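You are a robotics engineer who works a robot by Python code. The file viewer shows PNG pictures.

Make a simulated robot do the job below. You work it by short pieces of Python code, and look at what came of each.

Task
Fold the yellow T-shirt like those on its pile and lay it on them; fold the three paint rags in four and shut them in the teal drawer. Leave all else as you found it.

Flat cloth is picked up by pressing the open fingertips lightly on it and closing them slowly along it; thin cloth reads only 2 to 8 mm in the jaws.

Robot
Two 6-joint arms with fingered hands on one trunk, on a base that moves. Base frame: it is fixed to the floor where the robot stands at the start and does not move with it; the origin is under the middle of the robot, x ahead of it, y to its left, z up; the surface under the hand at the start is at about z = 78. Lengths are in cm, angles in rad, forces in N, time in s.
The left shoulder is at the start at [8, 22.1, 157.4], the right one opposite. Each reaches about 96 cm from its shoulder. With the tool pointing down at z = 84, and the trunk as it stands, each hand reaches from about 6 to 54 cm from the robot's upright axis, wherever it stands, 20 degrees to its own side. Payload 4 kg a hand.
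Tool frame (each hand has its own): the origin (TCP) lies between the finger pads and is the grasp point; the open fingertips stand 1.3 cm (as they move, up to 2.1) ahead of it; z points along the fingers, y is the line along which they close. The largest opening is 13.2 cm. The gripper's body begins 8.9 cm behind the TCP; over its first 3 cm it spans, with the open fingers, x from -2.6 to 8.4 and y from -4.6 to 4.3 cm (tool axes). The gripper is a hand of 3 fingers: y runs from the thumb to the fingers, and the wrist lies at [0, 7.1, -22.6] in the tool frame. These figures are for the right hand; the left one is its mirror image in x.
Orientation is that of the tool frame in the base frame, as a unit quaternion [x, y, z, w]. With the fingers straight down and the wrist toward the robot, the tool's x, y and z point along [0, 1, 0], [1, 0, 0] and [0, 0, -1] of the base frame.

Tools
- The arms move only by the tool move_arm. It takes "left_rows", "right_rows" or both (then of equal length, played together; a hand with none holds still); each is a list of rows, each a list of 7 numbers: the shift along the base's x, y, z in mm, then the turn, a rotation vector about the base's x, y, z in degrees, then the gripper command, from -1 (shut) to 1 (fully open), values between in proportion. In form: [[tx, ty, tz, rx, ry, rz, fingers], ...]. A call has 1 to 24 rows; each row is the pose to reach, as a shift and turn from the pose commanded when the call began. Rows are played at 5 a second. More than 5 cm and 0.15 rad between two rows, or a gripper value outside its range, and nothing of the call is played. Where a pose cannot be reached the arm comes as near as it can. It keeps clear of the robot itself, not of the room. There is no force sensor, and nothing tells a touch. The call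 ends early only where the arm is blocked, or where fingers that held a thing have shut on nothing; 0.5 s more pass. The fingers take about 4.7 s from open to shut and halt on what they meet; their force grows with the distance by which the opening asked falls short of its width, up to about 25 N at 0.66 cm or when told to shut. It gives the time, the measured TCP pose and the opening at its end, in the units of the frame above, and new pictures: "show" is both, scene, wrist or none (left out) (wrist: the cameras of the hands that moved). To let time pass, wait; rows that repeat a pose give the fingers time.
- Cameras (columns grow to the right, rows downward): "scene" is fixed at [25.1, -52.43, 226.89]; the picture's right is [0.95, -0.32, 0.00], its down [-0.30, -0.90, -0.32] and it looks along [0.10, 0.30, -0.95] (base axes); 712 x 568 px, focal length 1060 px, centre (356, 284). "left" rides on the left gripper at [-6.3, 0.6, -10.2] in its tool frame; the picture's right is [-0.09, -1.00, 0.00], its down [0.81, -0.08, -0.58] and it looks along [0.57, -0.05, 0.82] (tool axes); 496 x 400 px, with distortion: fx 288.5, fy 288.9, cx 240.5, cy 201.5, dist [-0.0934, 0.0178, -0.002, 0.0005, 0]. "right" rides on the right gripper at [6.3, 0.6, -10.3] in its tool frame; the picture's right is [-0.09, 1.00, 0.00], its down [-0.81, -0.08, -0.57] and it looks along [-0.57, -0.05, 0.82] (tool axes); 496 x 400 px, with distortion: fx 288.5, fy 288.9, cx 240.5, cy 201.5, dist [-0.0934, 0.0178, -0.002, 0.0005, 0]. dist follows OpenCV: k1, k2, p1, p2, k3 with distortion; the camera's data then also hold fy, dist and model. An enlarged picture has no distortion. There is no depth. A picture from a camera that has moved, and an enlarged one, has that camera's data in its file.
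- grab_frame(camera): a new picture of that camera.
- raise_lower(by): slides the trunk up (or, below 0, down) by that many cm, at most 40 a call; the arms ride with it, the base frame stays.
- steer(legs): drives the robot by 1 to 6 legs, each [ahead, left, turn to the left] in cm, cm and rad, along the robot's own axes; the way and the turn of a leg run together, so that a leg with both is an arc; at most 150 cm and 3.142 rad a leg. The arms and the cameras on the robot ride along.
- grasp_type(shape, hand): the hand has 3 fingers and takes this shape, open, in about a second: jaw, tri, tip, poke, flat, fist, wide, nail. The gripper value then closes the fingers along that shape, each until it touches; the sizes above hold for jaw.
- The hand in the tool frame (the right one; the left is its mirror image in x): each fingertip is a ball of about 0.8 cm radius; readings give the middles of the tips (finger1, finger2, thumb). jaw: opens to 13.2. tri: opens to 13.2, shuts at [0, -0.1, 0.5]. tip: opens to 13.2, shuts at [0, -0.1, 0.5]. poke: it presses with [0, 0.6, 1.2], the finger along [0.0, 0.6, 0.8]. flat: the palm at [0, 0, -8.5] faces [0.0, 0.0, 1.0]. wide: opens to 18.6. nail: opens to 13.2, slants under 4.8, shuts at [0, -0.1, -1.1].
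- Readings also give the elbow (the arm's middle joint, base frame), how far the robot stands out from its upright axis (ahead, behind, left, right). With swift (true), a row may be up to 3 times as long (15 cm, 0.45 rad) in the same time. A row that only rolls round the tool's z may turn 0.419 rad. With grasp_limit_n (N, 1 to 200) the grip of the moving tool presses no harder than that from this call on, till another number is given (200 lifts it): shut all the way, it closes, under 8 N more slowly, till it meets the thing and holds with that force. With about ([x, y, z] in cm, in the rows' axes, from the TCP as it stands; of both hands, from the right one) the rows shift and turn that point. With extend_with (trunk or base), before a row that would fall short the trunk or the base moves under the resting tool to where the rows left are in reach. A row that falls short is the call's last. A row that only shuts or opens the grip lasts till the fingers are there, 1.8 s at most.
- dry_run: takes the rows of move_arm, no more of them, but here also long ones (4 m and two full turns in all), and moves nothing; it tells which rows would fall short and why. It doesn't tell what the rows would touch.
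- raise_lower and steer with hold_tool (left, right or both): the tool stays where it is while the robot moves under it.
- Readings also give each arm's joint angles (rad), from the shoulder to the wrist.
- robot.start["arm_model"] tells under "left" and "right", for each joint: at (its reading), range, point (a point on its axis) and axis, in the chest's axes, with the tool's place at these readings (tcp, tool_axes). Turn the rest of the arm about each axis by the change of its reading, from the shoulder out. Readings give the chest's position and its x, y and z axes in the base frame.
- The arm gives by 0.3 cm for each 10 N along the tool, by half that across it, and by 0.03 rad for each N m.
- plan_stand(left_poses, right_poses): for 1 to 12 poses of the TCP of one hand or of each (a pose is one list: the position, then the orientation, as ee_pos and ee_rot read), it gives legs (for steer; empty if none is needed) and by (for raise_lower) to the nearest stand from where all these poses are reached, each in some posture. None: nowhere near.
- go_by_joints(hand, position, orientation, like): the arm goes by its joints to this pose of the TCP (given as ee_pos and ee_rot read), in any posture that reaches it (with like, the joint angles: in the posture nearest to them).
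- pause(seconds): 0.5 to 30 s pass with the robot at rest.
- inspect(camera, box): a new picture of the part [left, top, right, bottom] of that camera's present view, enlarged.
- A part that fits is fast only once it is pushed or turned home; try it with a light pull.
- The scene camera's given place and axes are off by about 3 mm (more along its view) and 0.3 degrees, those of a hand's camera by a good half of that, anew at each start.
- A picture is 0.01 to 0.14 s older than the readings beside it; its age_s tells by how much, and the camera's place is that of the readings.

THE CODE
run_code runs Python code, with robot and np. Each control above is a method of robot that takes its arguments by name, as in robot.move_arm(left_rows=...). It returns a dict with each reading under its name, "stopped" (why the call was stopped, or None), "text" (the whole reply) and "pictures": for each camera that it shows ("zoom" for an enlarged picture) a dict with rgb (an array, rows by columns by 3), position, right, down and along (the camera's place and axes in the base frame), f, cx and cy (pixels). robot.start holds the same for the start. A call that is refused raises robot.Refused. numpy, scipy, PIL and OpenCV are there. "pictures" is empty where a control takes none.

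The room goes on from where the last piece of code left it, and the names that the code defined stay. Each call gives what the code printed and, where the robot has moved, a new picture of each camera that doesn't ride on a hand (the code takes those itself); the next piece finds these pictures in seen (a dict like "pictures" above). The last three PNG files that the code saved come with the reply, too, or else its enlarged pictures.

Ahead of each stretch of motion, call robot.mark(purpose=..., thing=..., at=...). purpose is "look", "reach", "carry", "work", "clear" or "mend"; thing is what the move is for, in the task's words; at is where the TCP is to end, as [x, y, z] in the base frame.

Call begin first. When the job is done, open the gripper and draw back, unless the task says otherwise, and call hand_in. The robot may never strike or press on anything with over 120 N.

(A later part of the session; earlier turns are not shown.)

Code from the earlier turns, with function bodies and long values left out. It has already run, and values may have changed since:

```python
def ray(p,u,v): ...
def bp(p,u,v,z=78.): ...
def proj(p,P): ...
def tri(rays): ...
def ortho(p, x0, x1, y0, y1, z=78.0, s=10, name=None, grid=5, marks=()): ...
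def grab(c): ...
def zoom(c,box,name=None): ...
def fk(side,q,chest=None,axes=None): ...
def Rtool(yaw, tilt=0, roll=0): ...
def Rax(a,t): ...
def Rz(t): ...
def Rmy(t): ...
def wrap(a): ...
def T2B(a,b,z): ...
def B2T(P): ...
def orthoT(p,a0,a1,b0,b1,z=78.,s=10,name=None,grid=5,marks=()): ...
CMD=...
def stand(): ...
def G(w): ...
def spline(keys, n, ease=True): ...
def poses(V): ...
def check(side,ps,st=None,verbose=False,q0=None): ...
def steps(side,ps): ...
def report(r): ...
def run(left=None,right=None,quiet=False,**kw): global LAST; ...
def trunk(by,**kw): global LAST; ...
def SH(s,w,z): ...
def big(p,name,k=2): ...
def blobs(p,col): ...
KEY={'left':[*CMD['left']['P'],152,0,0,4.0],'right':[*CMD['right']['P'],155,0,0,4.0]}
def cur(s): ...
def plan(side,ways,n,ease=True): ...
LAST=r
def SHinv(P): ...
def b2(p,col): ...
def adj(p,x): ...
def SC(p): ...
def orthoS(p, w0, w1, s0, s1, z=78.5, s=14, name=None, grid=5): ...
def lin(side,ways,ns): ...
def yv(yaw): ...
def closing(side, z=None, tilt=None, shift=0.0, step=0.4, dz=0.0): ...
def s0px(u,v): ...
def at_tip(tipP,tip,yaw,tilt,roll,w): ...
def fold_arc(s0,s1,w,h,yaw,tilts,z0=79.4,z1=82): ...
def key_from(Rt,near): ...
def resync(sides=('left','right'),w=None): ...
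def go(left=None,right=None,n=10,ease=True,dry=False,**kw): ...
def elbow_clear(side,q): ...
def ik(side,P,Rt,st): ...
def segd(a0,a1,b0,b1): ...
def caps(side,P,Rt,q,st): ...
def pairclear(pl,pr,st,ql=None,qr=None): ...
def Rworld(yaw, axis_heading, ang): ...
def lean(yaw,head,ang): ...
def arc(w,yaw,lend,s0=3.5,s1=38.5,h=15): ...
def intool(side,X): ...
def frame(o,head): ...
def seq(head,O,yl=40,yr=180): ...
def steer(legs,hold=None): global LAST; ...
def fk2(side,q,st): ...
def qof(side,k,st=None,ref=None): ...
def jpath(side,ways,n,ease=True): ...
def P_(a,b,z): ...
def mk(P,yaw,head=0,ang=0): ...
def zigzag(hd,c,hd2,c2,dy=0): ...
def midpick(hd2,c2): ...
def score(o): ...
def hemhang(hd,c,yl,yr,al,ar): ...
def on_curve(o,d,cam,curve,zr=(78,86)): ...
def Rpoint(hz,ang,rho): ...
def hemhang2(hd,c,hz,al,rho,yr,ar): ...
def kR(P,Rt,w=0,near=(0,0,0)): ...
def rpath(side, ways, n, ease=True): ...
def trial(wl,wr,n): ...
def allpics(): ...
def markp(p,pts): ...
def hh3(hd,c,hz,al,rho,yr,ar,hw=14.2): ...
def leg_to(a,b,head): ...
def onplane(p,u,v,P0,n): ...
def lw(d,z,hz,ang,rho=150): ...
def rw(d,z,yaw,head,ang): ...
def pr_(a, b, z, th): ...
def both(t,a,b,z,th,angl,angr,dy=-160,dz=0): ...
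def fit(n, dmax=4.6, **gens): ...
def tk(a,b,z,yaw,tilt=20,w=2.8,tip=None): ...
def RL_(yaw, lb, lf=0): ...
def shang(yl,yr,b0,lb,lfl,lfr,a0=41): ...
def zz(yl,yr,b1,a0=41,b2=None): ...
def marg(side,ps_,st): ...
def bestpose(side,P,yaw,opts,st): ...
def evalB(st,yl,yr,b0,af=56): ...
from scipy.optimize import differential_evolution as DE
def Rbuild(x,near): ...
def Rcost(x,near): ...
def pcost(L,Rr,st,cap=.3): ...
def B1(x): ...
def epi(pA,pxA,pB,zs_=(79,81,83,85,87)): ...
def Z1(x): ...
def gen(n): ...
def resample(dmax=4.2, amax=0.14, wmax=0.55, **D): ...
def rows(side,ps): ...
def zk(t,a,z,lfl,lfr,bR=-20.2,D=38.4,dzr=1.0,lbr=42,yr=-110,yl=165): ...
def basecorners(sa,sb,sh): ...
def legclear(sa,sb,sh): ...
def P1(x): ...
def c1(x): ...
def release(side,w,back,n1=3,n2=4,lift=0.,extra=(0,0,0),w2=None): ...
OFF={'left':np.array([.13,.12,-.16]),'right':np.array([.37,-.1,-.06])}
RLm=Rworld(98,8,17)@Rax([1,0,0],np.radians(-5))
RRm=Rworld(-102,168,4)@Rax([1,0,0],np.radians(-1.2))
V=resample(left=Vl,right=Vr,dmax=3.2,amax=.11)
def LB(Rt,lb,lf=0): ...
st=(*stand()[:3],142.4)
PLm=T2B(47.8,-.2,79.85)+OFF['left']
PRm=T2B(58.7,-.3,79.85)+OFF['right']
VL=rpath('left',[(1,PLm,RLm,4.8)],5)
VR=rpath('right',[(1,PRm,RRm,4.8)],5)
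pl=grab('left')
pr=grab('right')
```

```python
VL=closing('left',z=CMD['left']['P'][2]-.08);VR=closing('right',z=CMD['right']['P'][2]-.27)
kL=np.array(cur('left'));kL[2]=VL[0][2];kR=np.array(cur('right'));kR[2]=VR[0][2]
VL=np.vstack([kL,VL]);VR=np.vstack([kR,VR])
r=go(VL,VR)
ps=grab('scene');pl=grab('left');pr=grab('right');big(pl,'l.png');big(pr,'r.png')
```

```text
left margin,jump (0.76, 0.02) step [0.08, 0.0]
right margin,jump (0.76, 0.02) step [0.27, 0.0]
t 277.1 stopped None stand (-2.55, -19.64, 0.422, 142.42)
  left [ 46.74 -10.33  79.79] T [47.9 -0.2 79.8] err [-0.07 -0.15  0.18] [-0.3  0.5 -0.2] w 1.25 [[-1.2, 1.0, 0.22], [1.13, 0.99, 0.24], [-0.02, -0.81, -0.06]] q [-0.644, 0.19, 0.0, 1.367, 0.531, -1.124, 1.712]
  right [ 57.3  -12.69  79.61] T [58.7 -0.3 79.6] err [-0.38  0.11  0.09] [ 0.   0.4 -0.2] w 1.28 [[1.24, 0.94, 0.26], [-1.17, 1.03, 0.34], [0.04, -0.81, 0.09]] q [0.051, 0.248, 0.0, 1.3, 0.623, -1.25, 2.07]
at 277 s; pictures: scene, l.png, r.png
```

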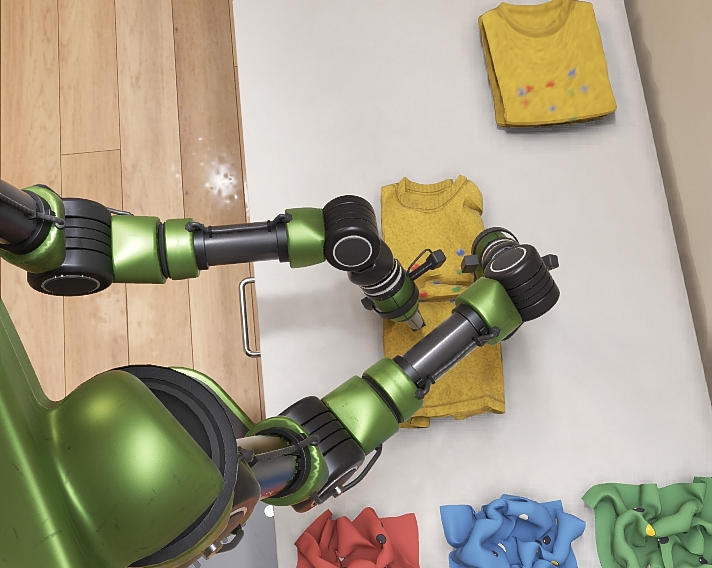

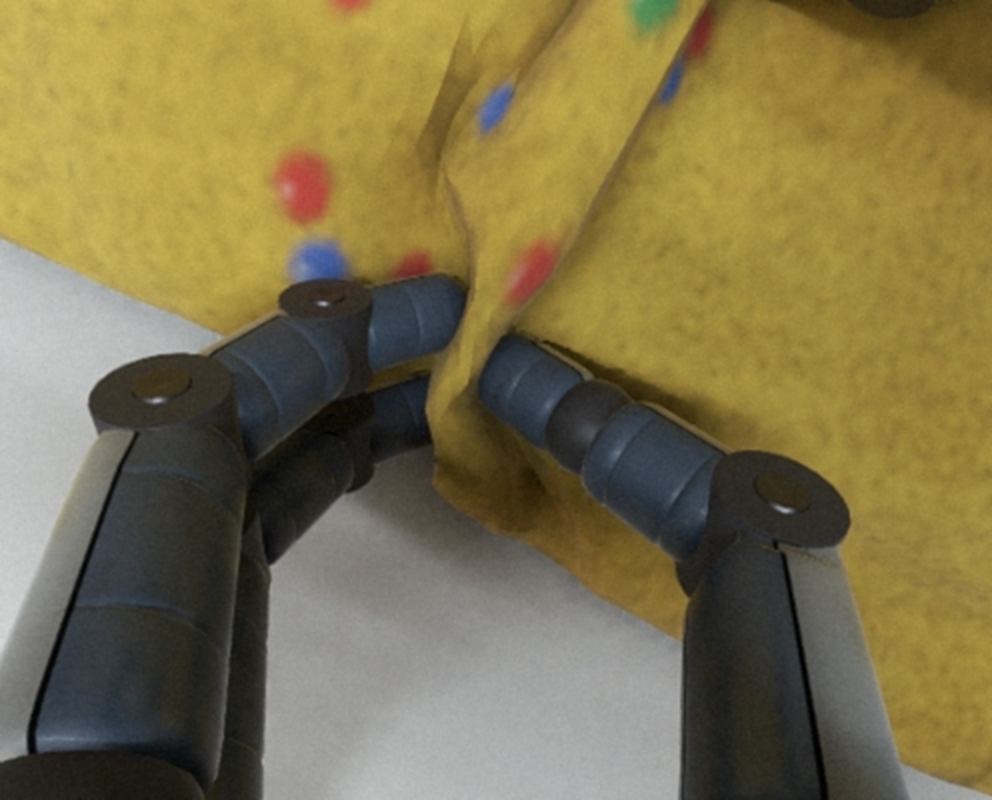

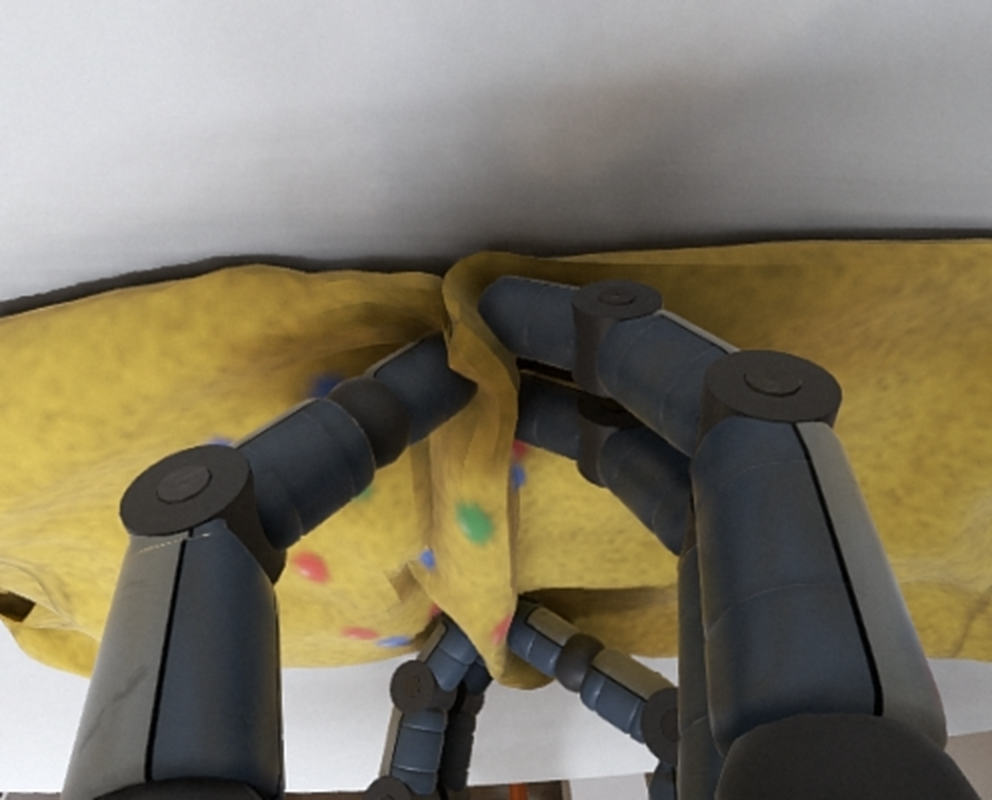

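```python
def P2(x):
    sa,sb,sh,yl,yr,lfl,lfr,lb0,lb1,dlb=x
    B=T2B(sa,sb,0);st=(B[0],B[1],np.radians(sh),142.4);L=[];Rr=[]
    for b,z,f in((47.5,105,0),(36.5,93,.5),(26.5,83.8,1),(22.5,88,1)):
        lb=lb0+(lb1-lb0)*f
        L.append((T2B(69.4,b,z),RL_(yl,lb+dlb*f,lfl),0));Rr.append((T2B(80.4,b,z),RL_(yr,lb,lfr),0))
    return L,Rr,st
def c2(x):
    lc,intr=legclear(*x[:3])
    return pcost(*P2(x),cap=.2)+.05*max(0,4-lc)+.004*max(0,intr-10)+.001*(abs(x[3]-88)+abs(x[4]+102))+.003*(abs(x[5]-17)+abs(x[6]))+.002*abs(x[9])
for seed in(1,2):
    o=DE(c2,[(3,14),(-2,14),(15,40),(82,105),(-112,-95),(12,32),(3,12),(0,25),(26,36),(-12,5)],popsize=6,maxiter=45,seed=seed,polish=False,tol=0)
    print(round(o.fun,2),o.x.round(0),pairclear(*P2(o.x)),np.round(legclear(*o.x[:3]),1))
```

```text
-0.14 [   4.    6.   25.   90. -102.   29.    3.   21.   27.   -0.] ((4.0, 3, 'cam', 'body'), 0.23, 0.22) [17.2 11.8]
-0.14 [   4.   14.   20.  101. -103.   25.    3.   22.   26.   -2.] ((4.0, 0, 'cam', 'body'), 0.27, 0.27) [11.3 11.3]
at 277 s; pictures: none, as the robot has not moved
```

```python
wl=[(.45,T2B(47.7,-.2,90),RL_(95,4,20),0),(1,T2B(47.7,0,104.5),RL_(92,12,23),0)]
wr=[(.45,T2B(59.1,-.3,90),RL_(-102,4,-2),0),(1,T2B(59.2,0,104.5),RL_(-102,12,0),0)]
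VL,VR,o=trial(wl,wr,14);print(o)
robot.mark(purpose='work',thing='yellow T-shirt',at=[float(x) for x in VR[-1][:3]])
r=go(VL,VR)
ps=grab('scene');pl=grab('left');pr=grab('right');big(pl,'l.png');big(pr,'r.png');zs=zoom('scene',(330,130,600,380),'z1.png')
```

```text
((0.33, 0.06), (0.36, 0.07), (np.float64(2.28), 0.029), (np.float64(2.27), 0.022), np.float64(11.5), np.float64(11.5), ((2.6, 0, 'cam', 'body'), 0.33, 0.36))
left margin,jump (0.33, 0.06) step [2.28, 0.029]
right margin,jump (0.36, 0.07) step [2.27, 0.022]
t 280.4 stopped None stand (-2.55, -19.64, 0.422, 142.42)
  left [ 46.58 -10.22 104.63] T [ 4.770e+01 -1.000e-01  1.046e+02] err [-0.04 -0.14  0.13] [-0.1  0.5  0. ] w 1.23 [[-1.2, 1.0, 0.22], [1.13, 0.99, 0.24], [-0.02, -0.81, -0.06]] q [-0.651, 0.257, 0.0, 1.998, 0.478, -1.684, 1.871]
  right [ 57.5  -12.44 104.56] T [ 58.8  -0.  104.6] err [-0.36  0.07  0.06] [-0.1  0.3  0.1] w 1.1 [[1.27, 0.81, 0.29], [-1.18, 0.89, 0.31], [0.04, -0.81, 0.09]] q [0.124, 0.276, 0.0, 1.955, 0.763, -1.648, 2.377]
at 281 s; pictures: scene, l.png, r.png, z1.png
```

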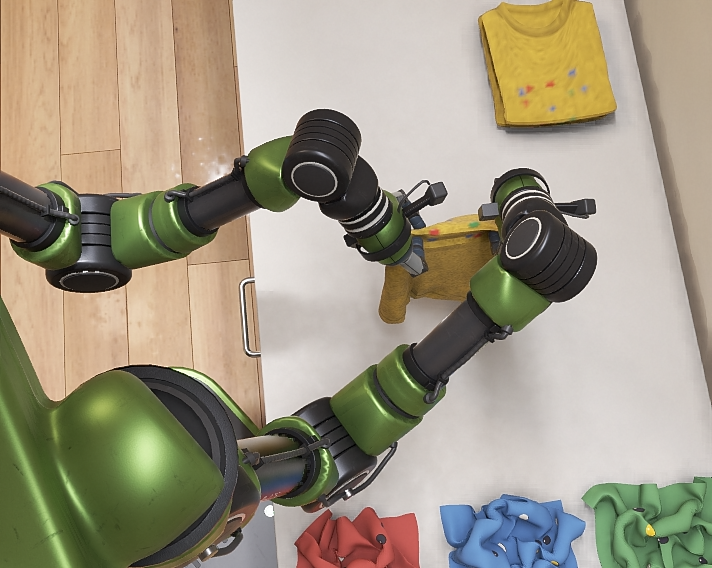

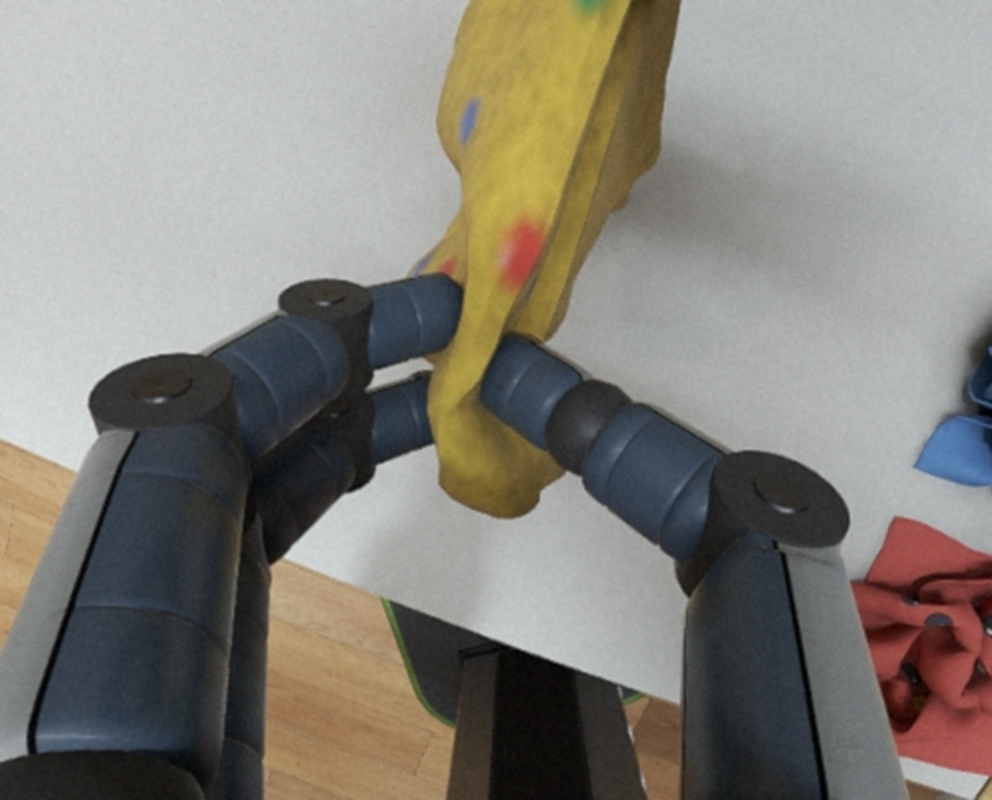

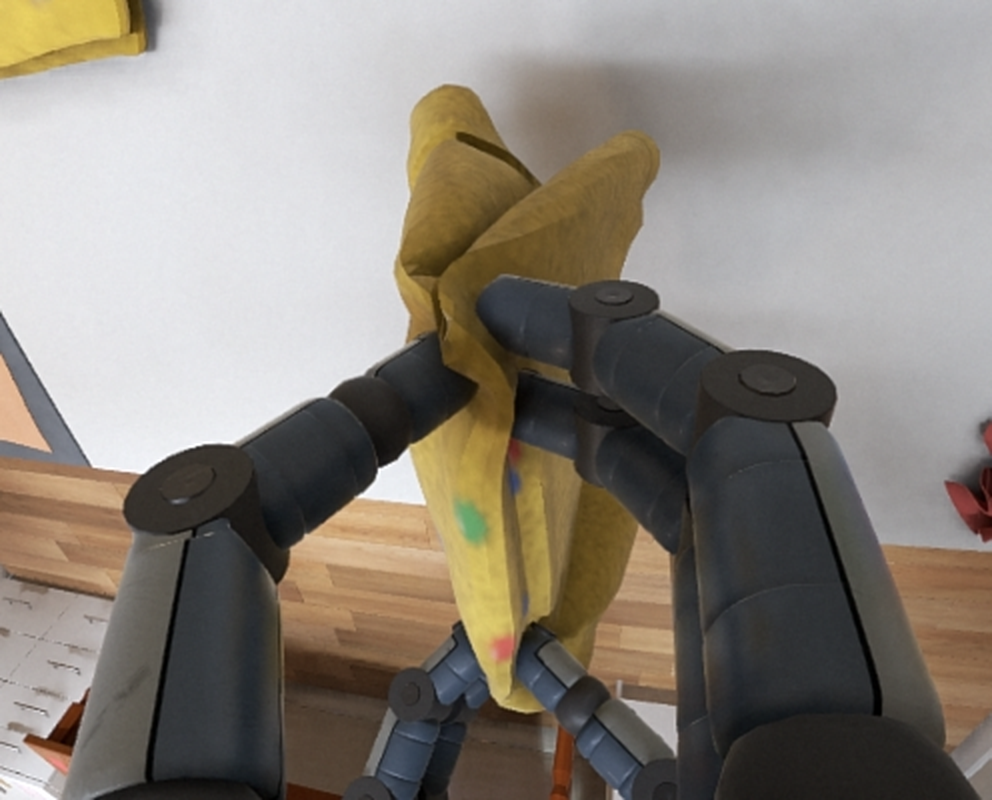

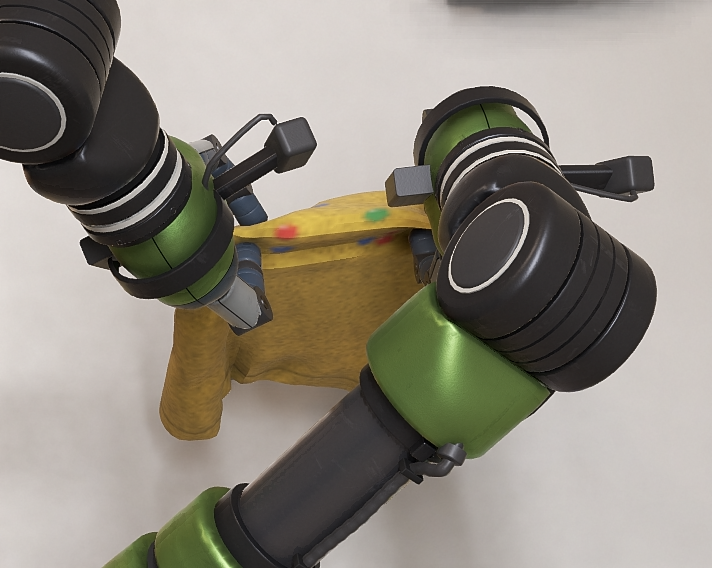

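```python
zp=zoom('scene',(440,0,660,150))
orthoT(SC(zp),62,94,20,52,81.3,26,'o1.png',grid=2);
for px in((625,0),(660,165),(712,410)):print(B2T(bp(SC(ps),*px,78)).round(1))
for sa,sb,sh in((5,8,25),(6,10,22),(7,8,25),(6,12,20)):
  for yl,lfl in((82,27),(86,26)):
    B=T2B(sa,sb,0);st=(B[0],B[1],np.radians(sh),142.4);L=[];Rr=[]
    for b,z,lb in((48,103,15),(36.5,95,22),(26.6,83.9,30),(22.5,88,30)):
        L.append((T2B(69.3,b,z),RL_(yl,lb,lfl),0));Rr.append((T2B(80.5,b,z),RL_(-100,lb,4),0))
    print(sa,sb,sh,yl,lfl,pairclear(L,Rr,st),np.round(legclear(sa,sb,sh),1),max(B2T(P+Rt@[8.4,y_,z_])[0] for P,Rt,_ in Rr for y_ in(-1,2) for z_ in(-9,-13)).round(1))
```

```text
[89.8 46.9 78. ]
[89.6 17.4 78. ]
[ 89.2 -21.   78. ]
5 8 25 82 27 ((3.0, 2, 'cam', 'body'), 0.12, 0.32) [15.6 12.6] 88.4
5 8 25 86 26 ((3.0, 0, 'cam', 'body'), 0.13, 0.32) [15.6 12.6] 88.4
6 10 22 82 27 ((3.0, 2, 'cam', 'body'), 0.36, 0.37) [12.7 13.4] 88.4
6 10 22 86 26 ((3.0, 0, 'cam', 'body'), 0.37, 0.37) [12.7 13.4] 88.4
7 8 25 82 27 ((3.0, 2, 'cam', 'body'), 0.38, 0.49) [14.2 14.6] 88.4
7 8 25 86 26 ((3.0, 0, 'cam', 'body'), 0.39, 0.49) [14.2 14.6] 88.4
6 12 20 82 27 ((3.0, 2, 'cam', 'body'), 0.4, 0.36) [10.8 13.2] 88.4
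6 12 20 86 26 ((3.0, 0, 'cam', 'body'), 0.4, 0.36) [10.8 13.2] 88.4
at 281 s; pictures: o1.png
```

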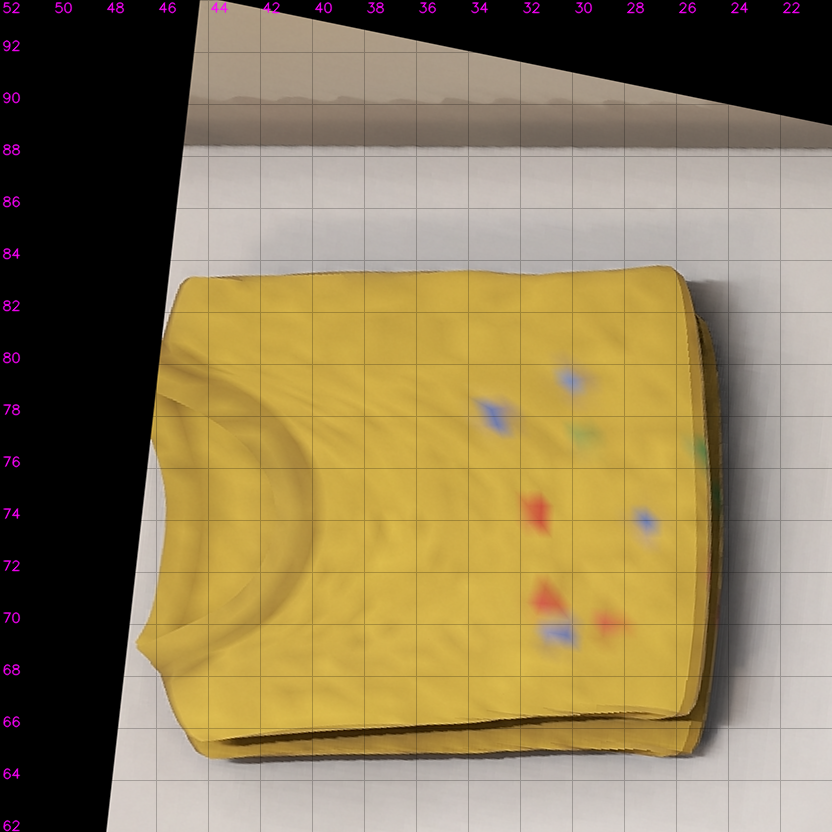

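```python
lg=leg_to(6.5,10,22);print(lg)
robot.mark(purpose='carry',thing='yellow T-shirt',at=[float(x) for x in T2B(80.3,26.5,83.9)])
r=steer([lg]);print(B2T(np.array([*stand()[:2],0])))
```

```text
[21.13182073102418, 21.475335980036274, -0.03802756456124751]
t 284.4 stopped None stand (8.0, 8.08, 0.393, 142.42)
  left [ 57.74  15.94 104.68] T [ 53.1  27.8 104.7] err [ 0.31 -0.27  0.18] [ 0.   0.5 -0.3] w 1.23 [[-1.2, 1.0, 0.22], [1.13, 0.99, 0.24], [-0.02, -0.81, -0.06]] q [-0.653, 0.258, 0.0, 1.998, 0.476, -1.686, 1.873]
  right [ 68.61  13.44 104.56] T [ 64.2  27.6 104.6] err [ 0.02 -0.01  0.06] [-0.   0.3 -0.1] w 1.1 [[1.27, 0.81, 0.29], [-1.18, 0.89, 0.31], [0.04, -0.81, 0.09]] q [0.124, 0.276, 0.0, 1.953, 0.763, -1.648, 2.377]
[6.1118228 9.5881188 0.       ]
at 284 s; pictures: scene
```

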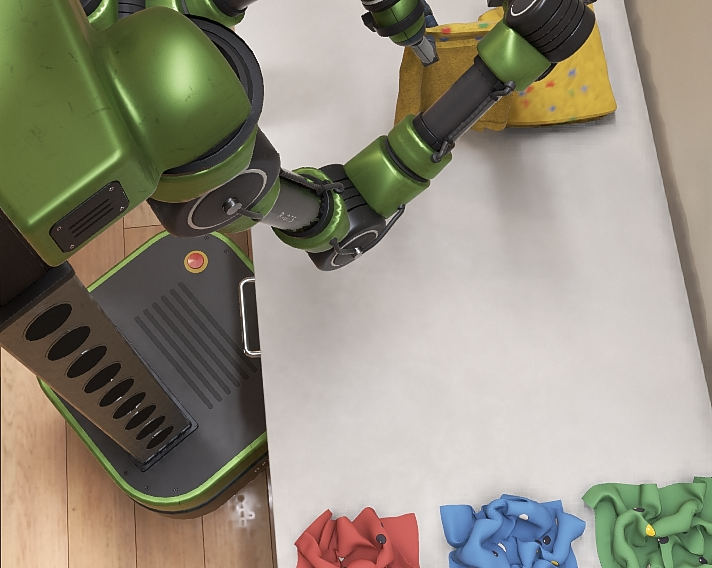

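```python
def cal():
    for s in('left','right'):CMD[s]['P']=np.array(LAST[s+'_ee_pos'],float);OFF[s]=np.zeros(3)
cal()
wl=[(.55,T2B(62.5,39.5,105.3),RL_(86,14,25),0),(1,T2B(69.1,48,104),RL_(82,15,28),0)]
wr=[(.55,T2B(73.7,39.5,105.3),RL_(-101,14,3),0),(1,T2B(80.3,48,104),RL_(-99,15,6),0)]
VL,VR,o=trial(wl,wr,14);print(o)
r=go(VL,VR)
ps=grab('scene');pl=grab('left');pr=grab('right');big(pl,'l.png');big(pr,'r.png')
```

```text
((0.31, 0.07), (0.37, 0.12), (np.float64(2.37), 0.016), (np.float64(2.4), 0.013), np.float64(11.2), np.float64(11.2), ((2.8, 12, 'cam', 'body'), 0.31, 0.37))
left margin,jump (0.31, 0.07) step [2.37, 0.016]
right margin,jump (0.37, 0.12) step [2.4, 0.013]
t 288.7 stopped None stand (8.0, 8.08, 0.393, 142.42)
  left [ 77.71  32.36 103.96] T [ 69.1  48.1 104. ] err [ 0.03  0.05 -0.04] [-0.1  0.4 -0.3] w 1.21 [[-1.21, 1.08, 0.43], [1.13, 0.99, 0.24], [0.01, -0.72, 0.08]] q [-0.318, 0.675, 0.0, 1.283, 0.569, -1.599, 1.299]
  right [ 88.62  30.03 103.96] T [ 80.3  48.1 104. ] err [-0.01  0.08 -0.04] [0.  0.6 0. ] w 1.03 [[1.27, 0.81, 0.29], [-1.18, 0.89, 0.31], [-0.08, -0.65, 0.12]] q [-0.035, 0.885, 0.0, 0.871, 0.77, -1.162, 2.016]
at 289 s; pictures: scene, l.png, r.png
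```

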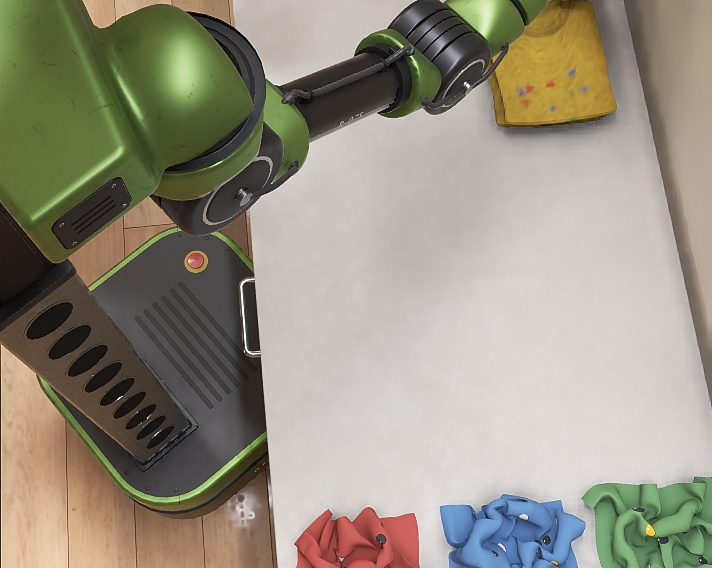

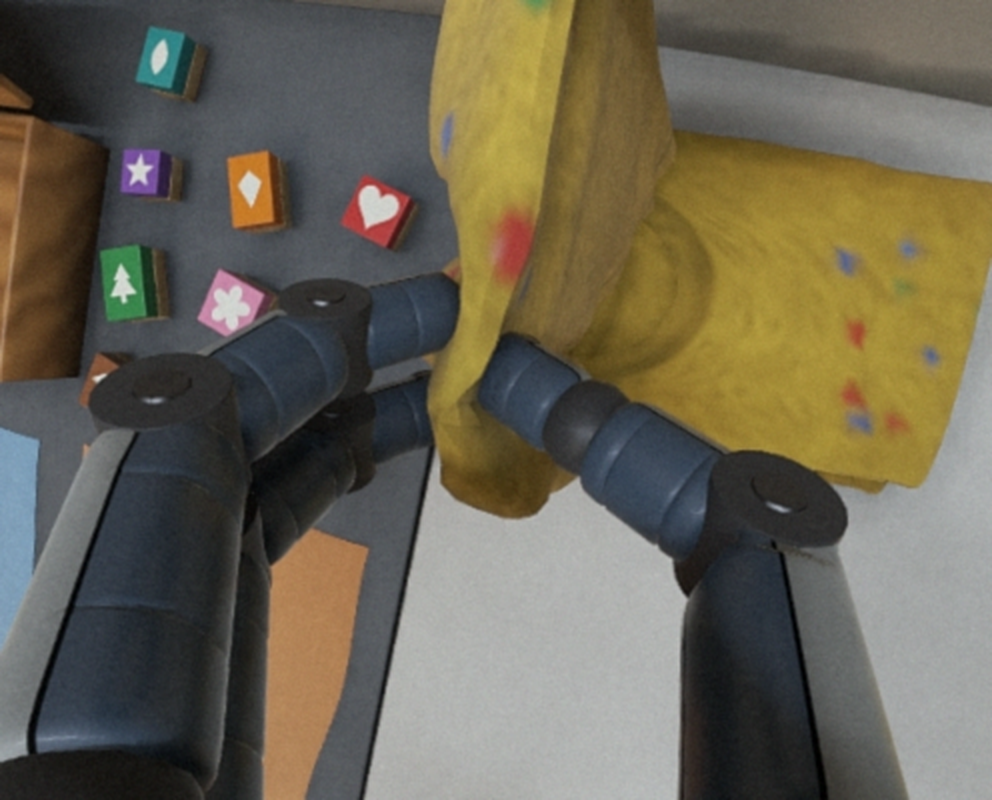

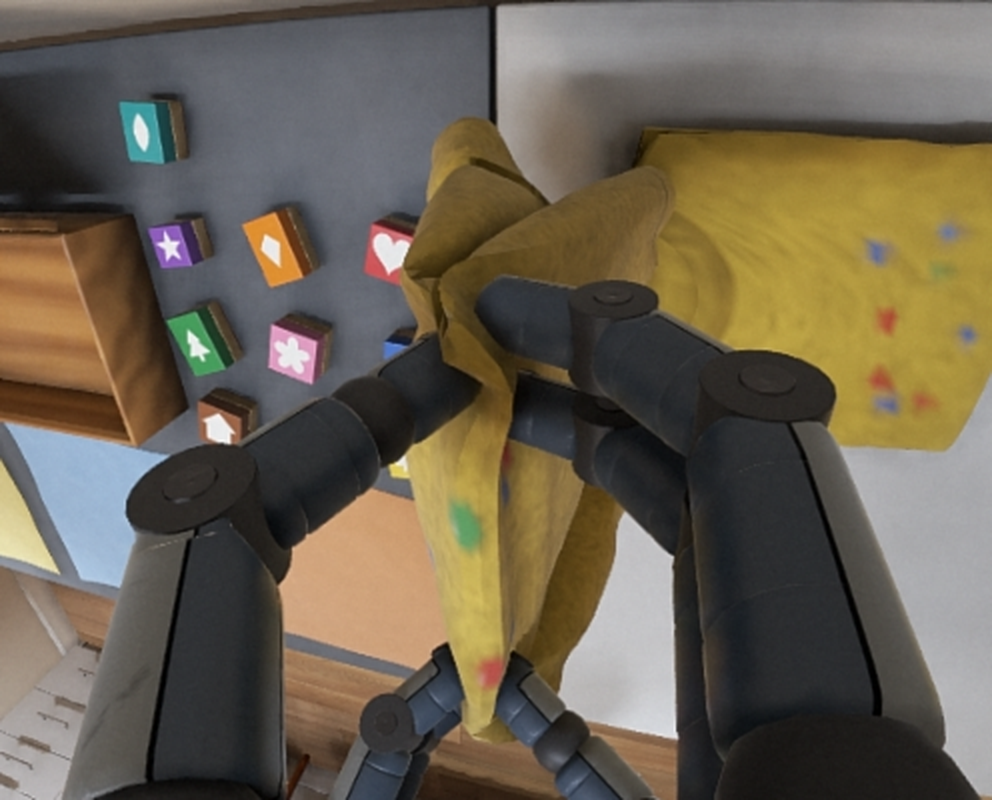

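```python
VL=[];VR=[];nl=KEY['left'][3:6];nr=KEY['right'][3:6]
bz=[(47.2,101.8),(44.6,99.6),(41.6,97.9),(38.5,96.1),(35.5,93.9),(32.8,91.4),(30.5,88.8),(28.7,86.6),(27.4,85),(26.7,84.2),(26.6,84.1)]
for b_,z_ in bz:
    f=(48-b_)/21.4
    nl=key_from(RL_(82,15+16*f,28-2*f),nl);nr=key_from(RL_(-99,15+16*f,6),nr)
    VL.append([*T2B(69.1,b_,z_+.1*f),*nl,0]);VR.append([*T2B(80.3,b_,z_-.1*f),*nr,0])
VL=np.array(VL);VR=np.array(VR);print(pairclear(poses(VL),poses(VR),stand()))
r=go(VL,VR)
ps=grab('scene');pl=grab('left');pr=grab('right');big(pl,'l.png');big(pr,'r.png');zs=zoom('scene',(440,0,660,160),'z1.png')
```

```text
((2.4, 10, 'cam', 'body'), 0.36, 0.44)
left margin,jump (0.36, 0.12) step [3.71, 0.04]
right margin,jump (0.44, 0.11) step [3.73, 0.04]
t 292.2 stopped None stand (8.0, 8.08, 0.393, 142.43)
  left [73.28 11.45 84.23] T [69.2 26.7 84.2] err [0.12 0.05 0.03] [ 0.1  0.4 -0.1] w 1.19 [[-1.18, 1.1, 0.34], [1.13, 0.99, 0.24], [0.01, -0.72, 0.08]] q [-0.789, 0.668, 0.0, 0.705, 0.119, -0.897, 1.607]
  right [84.07  9.09 84.04] T [80.3 26.7 84. ] err [-0.04  0.06  0.04] [ 0.2  0.3 -0.1] w 1.01 [[1.27, 0.81, 0.29], [-1.25, 0.79, 0.29], [-0.08, -0.65, 0.12]] q [0.365, 0.536, 0.0, 0.782, 1.3, -1.248, 1.272]
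at 292 s; pictures: scene, l.png, r.png, z1.png
```

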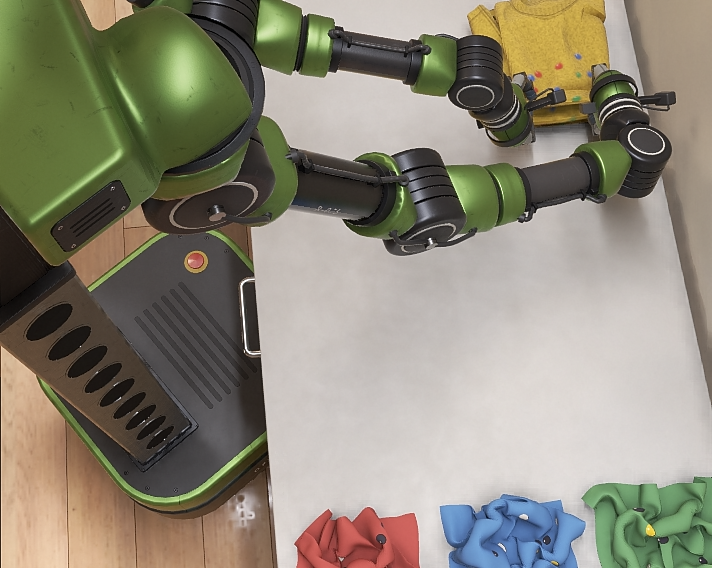

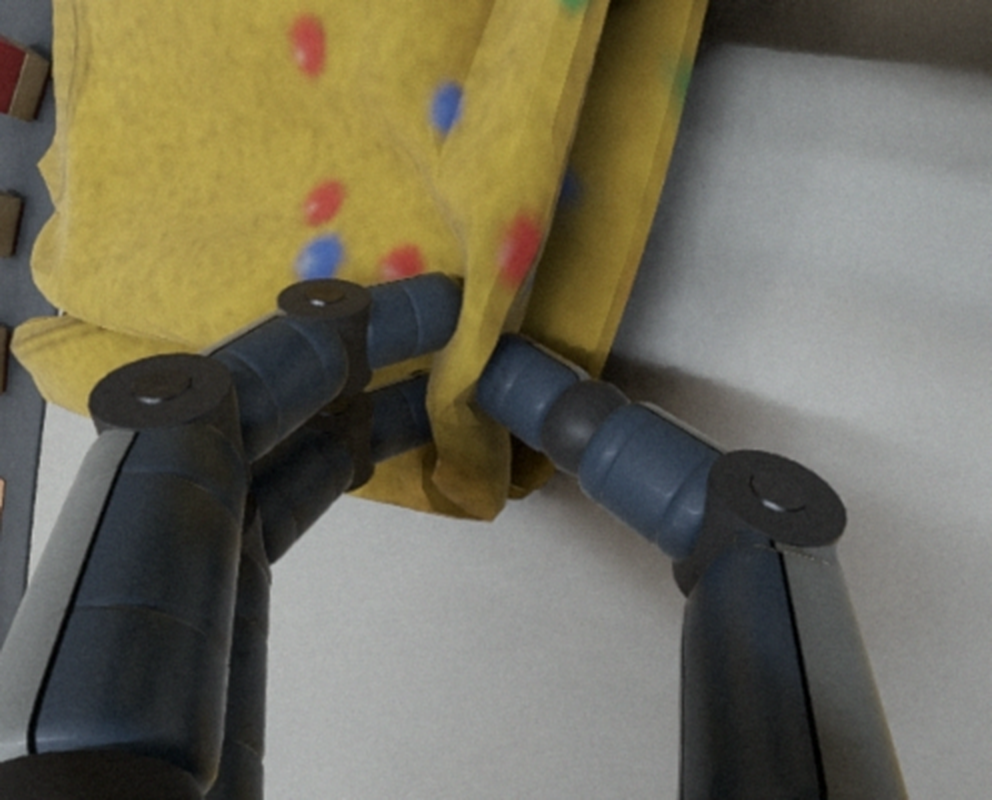

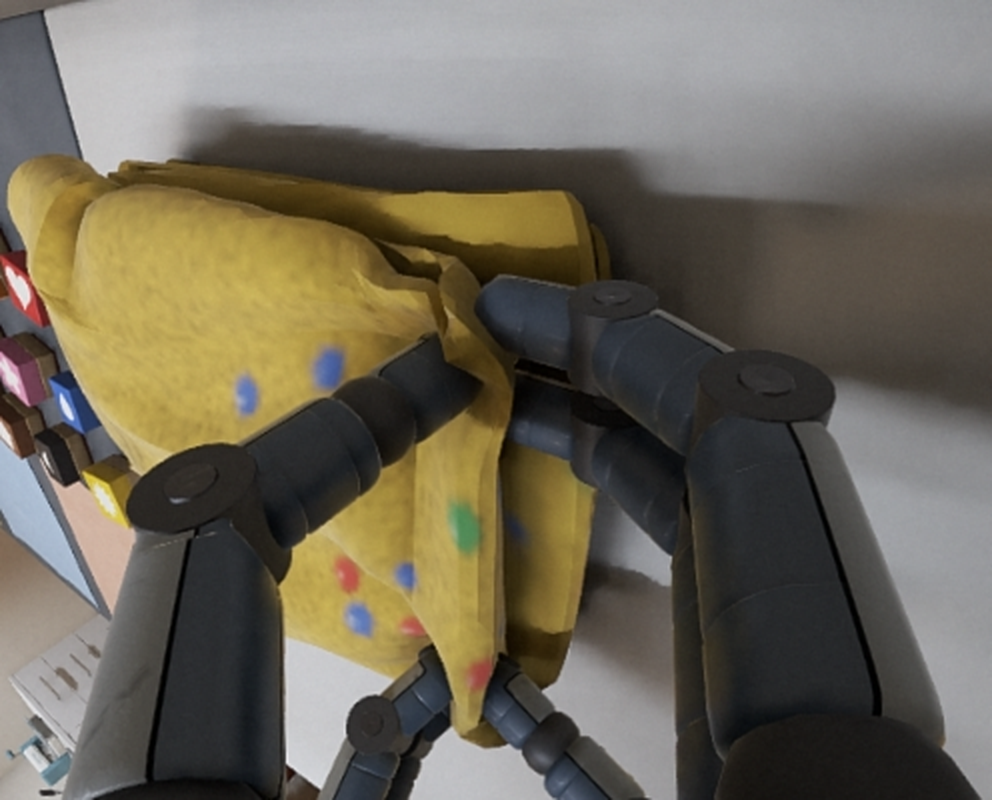

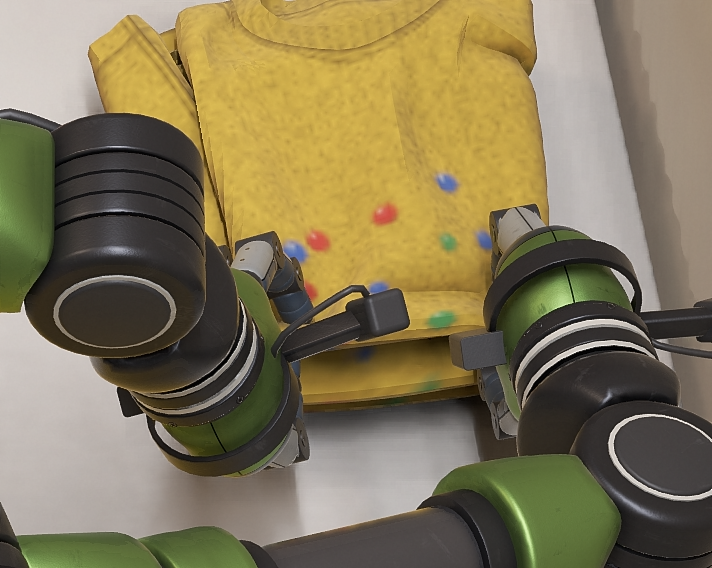

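```python
orthoT(SC(zs),58,90,20,52,83.5,26,'o1.png',grid=2);z2=zoom('scene',(455,0,535,64),'z2.png');zl=zoom('left',(0,60,200,260),'z3.png')
X,e=tri([ray(pl,12/2,340/2),ray(SC(zs),130,15)]);print(B2T(X).round(1),e)
X,e=tri([ray(pl,45/2,400/2),ray(SC(zs),89,45)]);print(B2T(X).round(1),e)
for nm,a_,b_,c_ in(('red',(308,45),None,(385,213)),('red2',(323,201),(346,574),(317,240)),('blue',(320,258),(358,620),(293,251))):
    rs=[ray(pl,a_[0]/2,a_[1]/2),ray(SC(zs),*c_)]+([ray(pr,b_[0]/2,b_[1]/2)] if b_ else [])
    X,e=tri(rs);print(nm,B2T(X).round(1),np.round(e,2))
for nm,b_,c_ in(('blue far',(246,395),(447,182)),('corner',(50,158),(533,10))):
    X,e=tri([ray(pr,b_[0]/2,b_[1]/2),ray(SC(zs),*c_)]);print(nm,B2T(X).round(1),np.round(e,2))
```

```text
[65.  44.5 84.6] [0.047914798062298404, 0.047914798062311026]
[63.  43.7 83.6] [0.038560927488113114, 0.038560927488138025]
red [74.9 32.  85.7] [0.05 0.05]
red2 [71.9 31.6 84.4] [0.11 0.04 0.12]
blue [70.5 30.9 84.8] [0.1  0.03 0.11]
blue far [78.2 33.5 85. ] [0.11 0.11]
corner [84.1 42.8 84.2] [0.22 0.22]
at 292 s; pictures: o1.png, z2.png, z3.png
```

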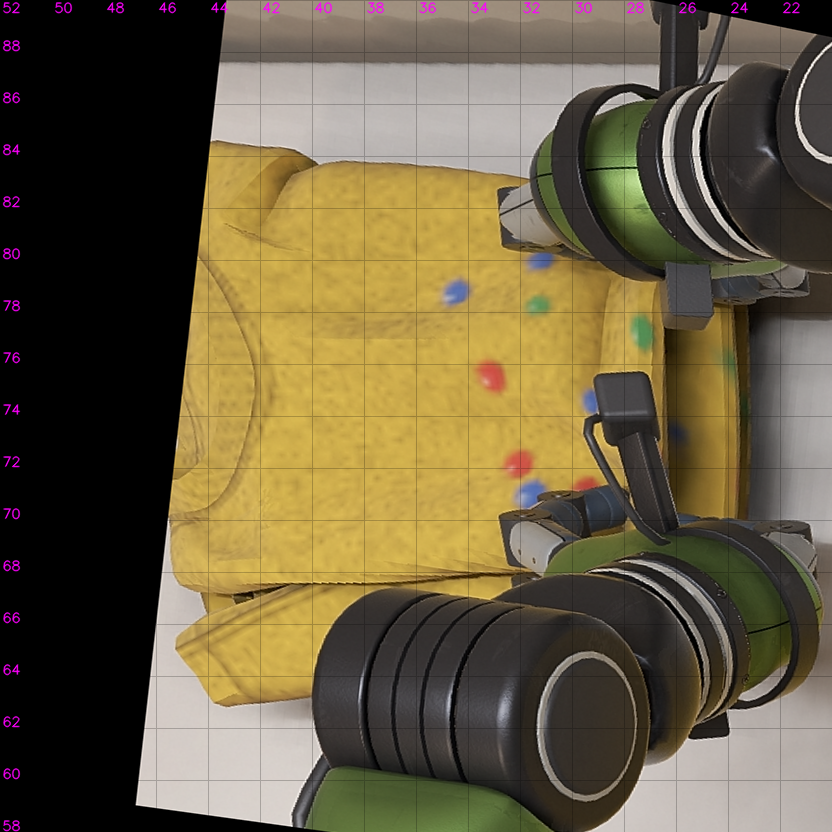

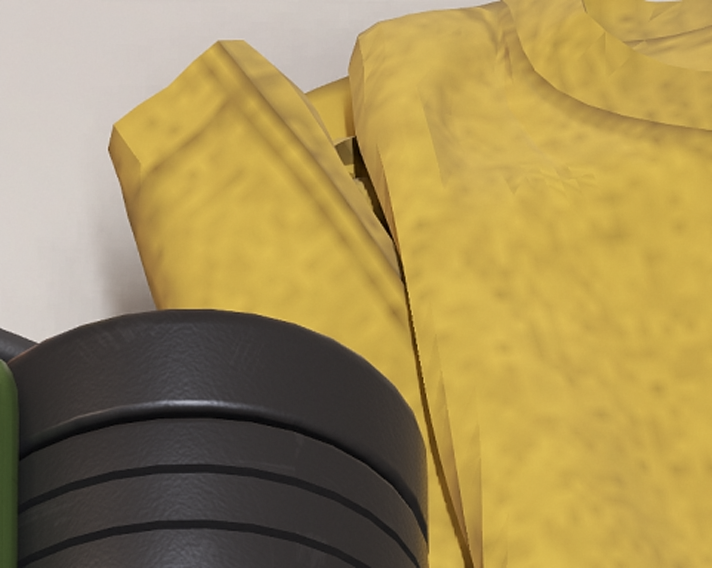

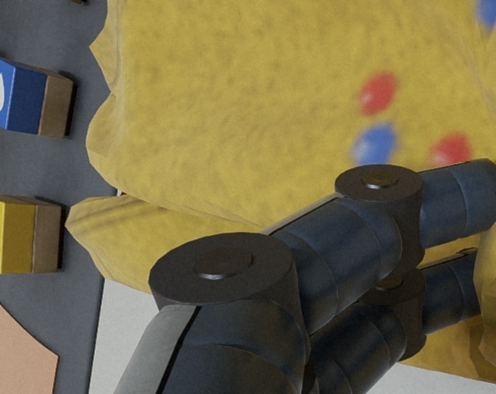

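```python
st=stand()
for lb in(42,50):
    print(lb,pairclear([(T2B(69,26.2,83.7),RL_(82,lb,24),0),(T2B(68,22,86.5),RL_(82,lb,24),0)],[(T2B(80.2,26.2,83.4),RL_(-100,lb,5),0)]*2,st))
Rh=(T2B(80.2,26.2,83.4),RL_(-100,45,5),0)
FT=[0,3.8,.5]
for yaw in(168,158,148,138):
    for tl in(-30,-40):
        ks=[at_tip(T2B(a_,b_,82.8),FT,yaw,tl,0,6) for a_,b_ in((60,43),(69.5,41),(69.5,48))]
        print(yaw,tl,pairclear(poses(ks),[Rh]*3,st),[ik('left',P,Rt,st)[0][0].round(2) for P,Rt,_ in poses(ks)[1:2] if ik('left',P,Rt,st)])
```

```text
42 ('unreach', 0, False, True)
50 ('unreach', 0, False, False)
168 -30 ('unreach', 0, True, False) [array([-0.45,  0.56,  0.  ,  0.78,  0.85, -0.19,  2.25])]
168 -40 ('unreach', 0, True, False) [array([-0.44,  0.48,  0.  ,  0.84,  2.02, -0.18,  1.08])]
158 -30 ('unreach', 0, True, False) [array([-0.41,  0.59,  0.  ,  0.73,  1.24, -0.37,  1.79])]
158 -40 ('unreach', 0, True, False) [array([-0.39,  0.51,  0.  ,  0.78,  1.79, -0.39,  1.26])]
148 -30 ('unreach', 0, True, False) [array([-0.37,  0.66,  0.  ,  0.61,  1.39, -0.55,  1.56])]
148 -40 ('unreach', 0, True, False) [array([-0.34,  0.59,  0.  ,  0.65,  1.74, -0.61,  1.24])]
138 -30 ('unreach', 0, True, False) [array([-0.33,  0.8 ,  0.  ,  0.33,  1.52, -0.73,  1.3 ])]
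138 -40 ('unreach', 0, True, False) [array([-0.3 ,  0.75,  0.  ,  0.34,  1.77, -0.83,  1.08])]
at 292 s; pictures: none, as the robot has not moved
```

```python
V0=release('left',3.0,4.5,n1=3,n2=3,w2=4)
r=go(V0)
kt=at_tip(T2B(59.5,42,84.5),FT,156,-35,0,6)
Vd=rpath('left',[(.5,T2B(62,32,91),Rworld(118,15,33),5),(1,np.array(kt[:3]),Rtool(*kt[3:6]),6)],80,False)
V=resample(left=Vd,dmax=3,amax=.12)
print(len(V['left']),pairclear(poses(V['left']),[poses([cur('right')])[0]]*len(V['left']),stand()))
robot.mark(purpose='mend',thing='yellow T-shirt',at=[float(x) for x in T2B(72,41,85)])
r=go(**V)
ps=grab('scene');pl=grab('left');pr=grab('right');big(pl,'l.png');big(pr,'r.png');zs=zoom('scene',(440,0,660,160),'z1.png')
```

```text
left margin,jump (0.36, 0.11) step [1.5, 0.0]
t 294.9 stopped None stand (8.0, 8.07, 0.393, 142.42)
  left [70.82  9.6  87.53] T [67.2 24.3 87.5] err [-0.03 -0.01 -0.09] [-0.   0.5 -0.1] w 3.92 [[-1.17, 2.79, 0.56], [1.25, 2.82, 0.51], [0.01, -3.0, 0.33]] q [-0.833, 0.569, 0.0, 0.977, 0.086, -1.066, 1.679]
  right [84.1   9.   84.02] T [80.3 26.6 84. ] err [-0.01 -0.03  0.02] [0.  0.4 0. ] w 0.99 [[1.27, 0.81, 0.29], [-1.25, 0.79, 0.29], [-0.08, -0.65, 0.12]] q [0.365, 0.536, 0.0, 0.78, 1.299, -1.248, 1.274]
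15 ((5.0, 0, 'wr', 'fore'), 0.74, 0.44)
left margin,jump (0.74, 0.14) step [1.77, 0.115]
t 298.7 stopped None stand (8.0, 8.08, 0.393, 142.42)
  left [69.59 27.38 87.11] T [62.2 41.5 87.1] err [-0.02  0.05  0.02] [-0.3 -0.2 -0.3] w 5.87 [[-1.13, 3.62, 0.54], [1.06, 3.69, 0.53], [-0.02, -3.88, 0.33]] q [-0.312, 0.197, 0.0, 1.342, 1.121, -0.545, 1.95]
  right [84.07  9.03 84.02] T [80.3 26.6 84. ] err [-0.04  0.    0.02] [0.  0.4 0. ] w 0.99 [[1.27, 0.81, 0.29], [-1.25, 0.79, 0.29], [-0.08, -0.65, 0.12]] q [0.367, 0.538, 0.0, 0.778, 1.3, -1.248, 1.272]
at 299 s; pictures: scene, l.png, r.png, z1.png
```

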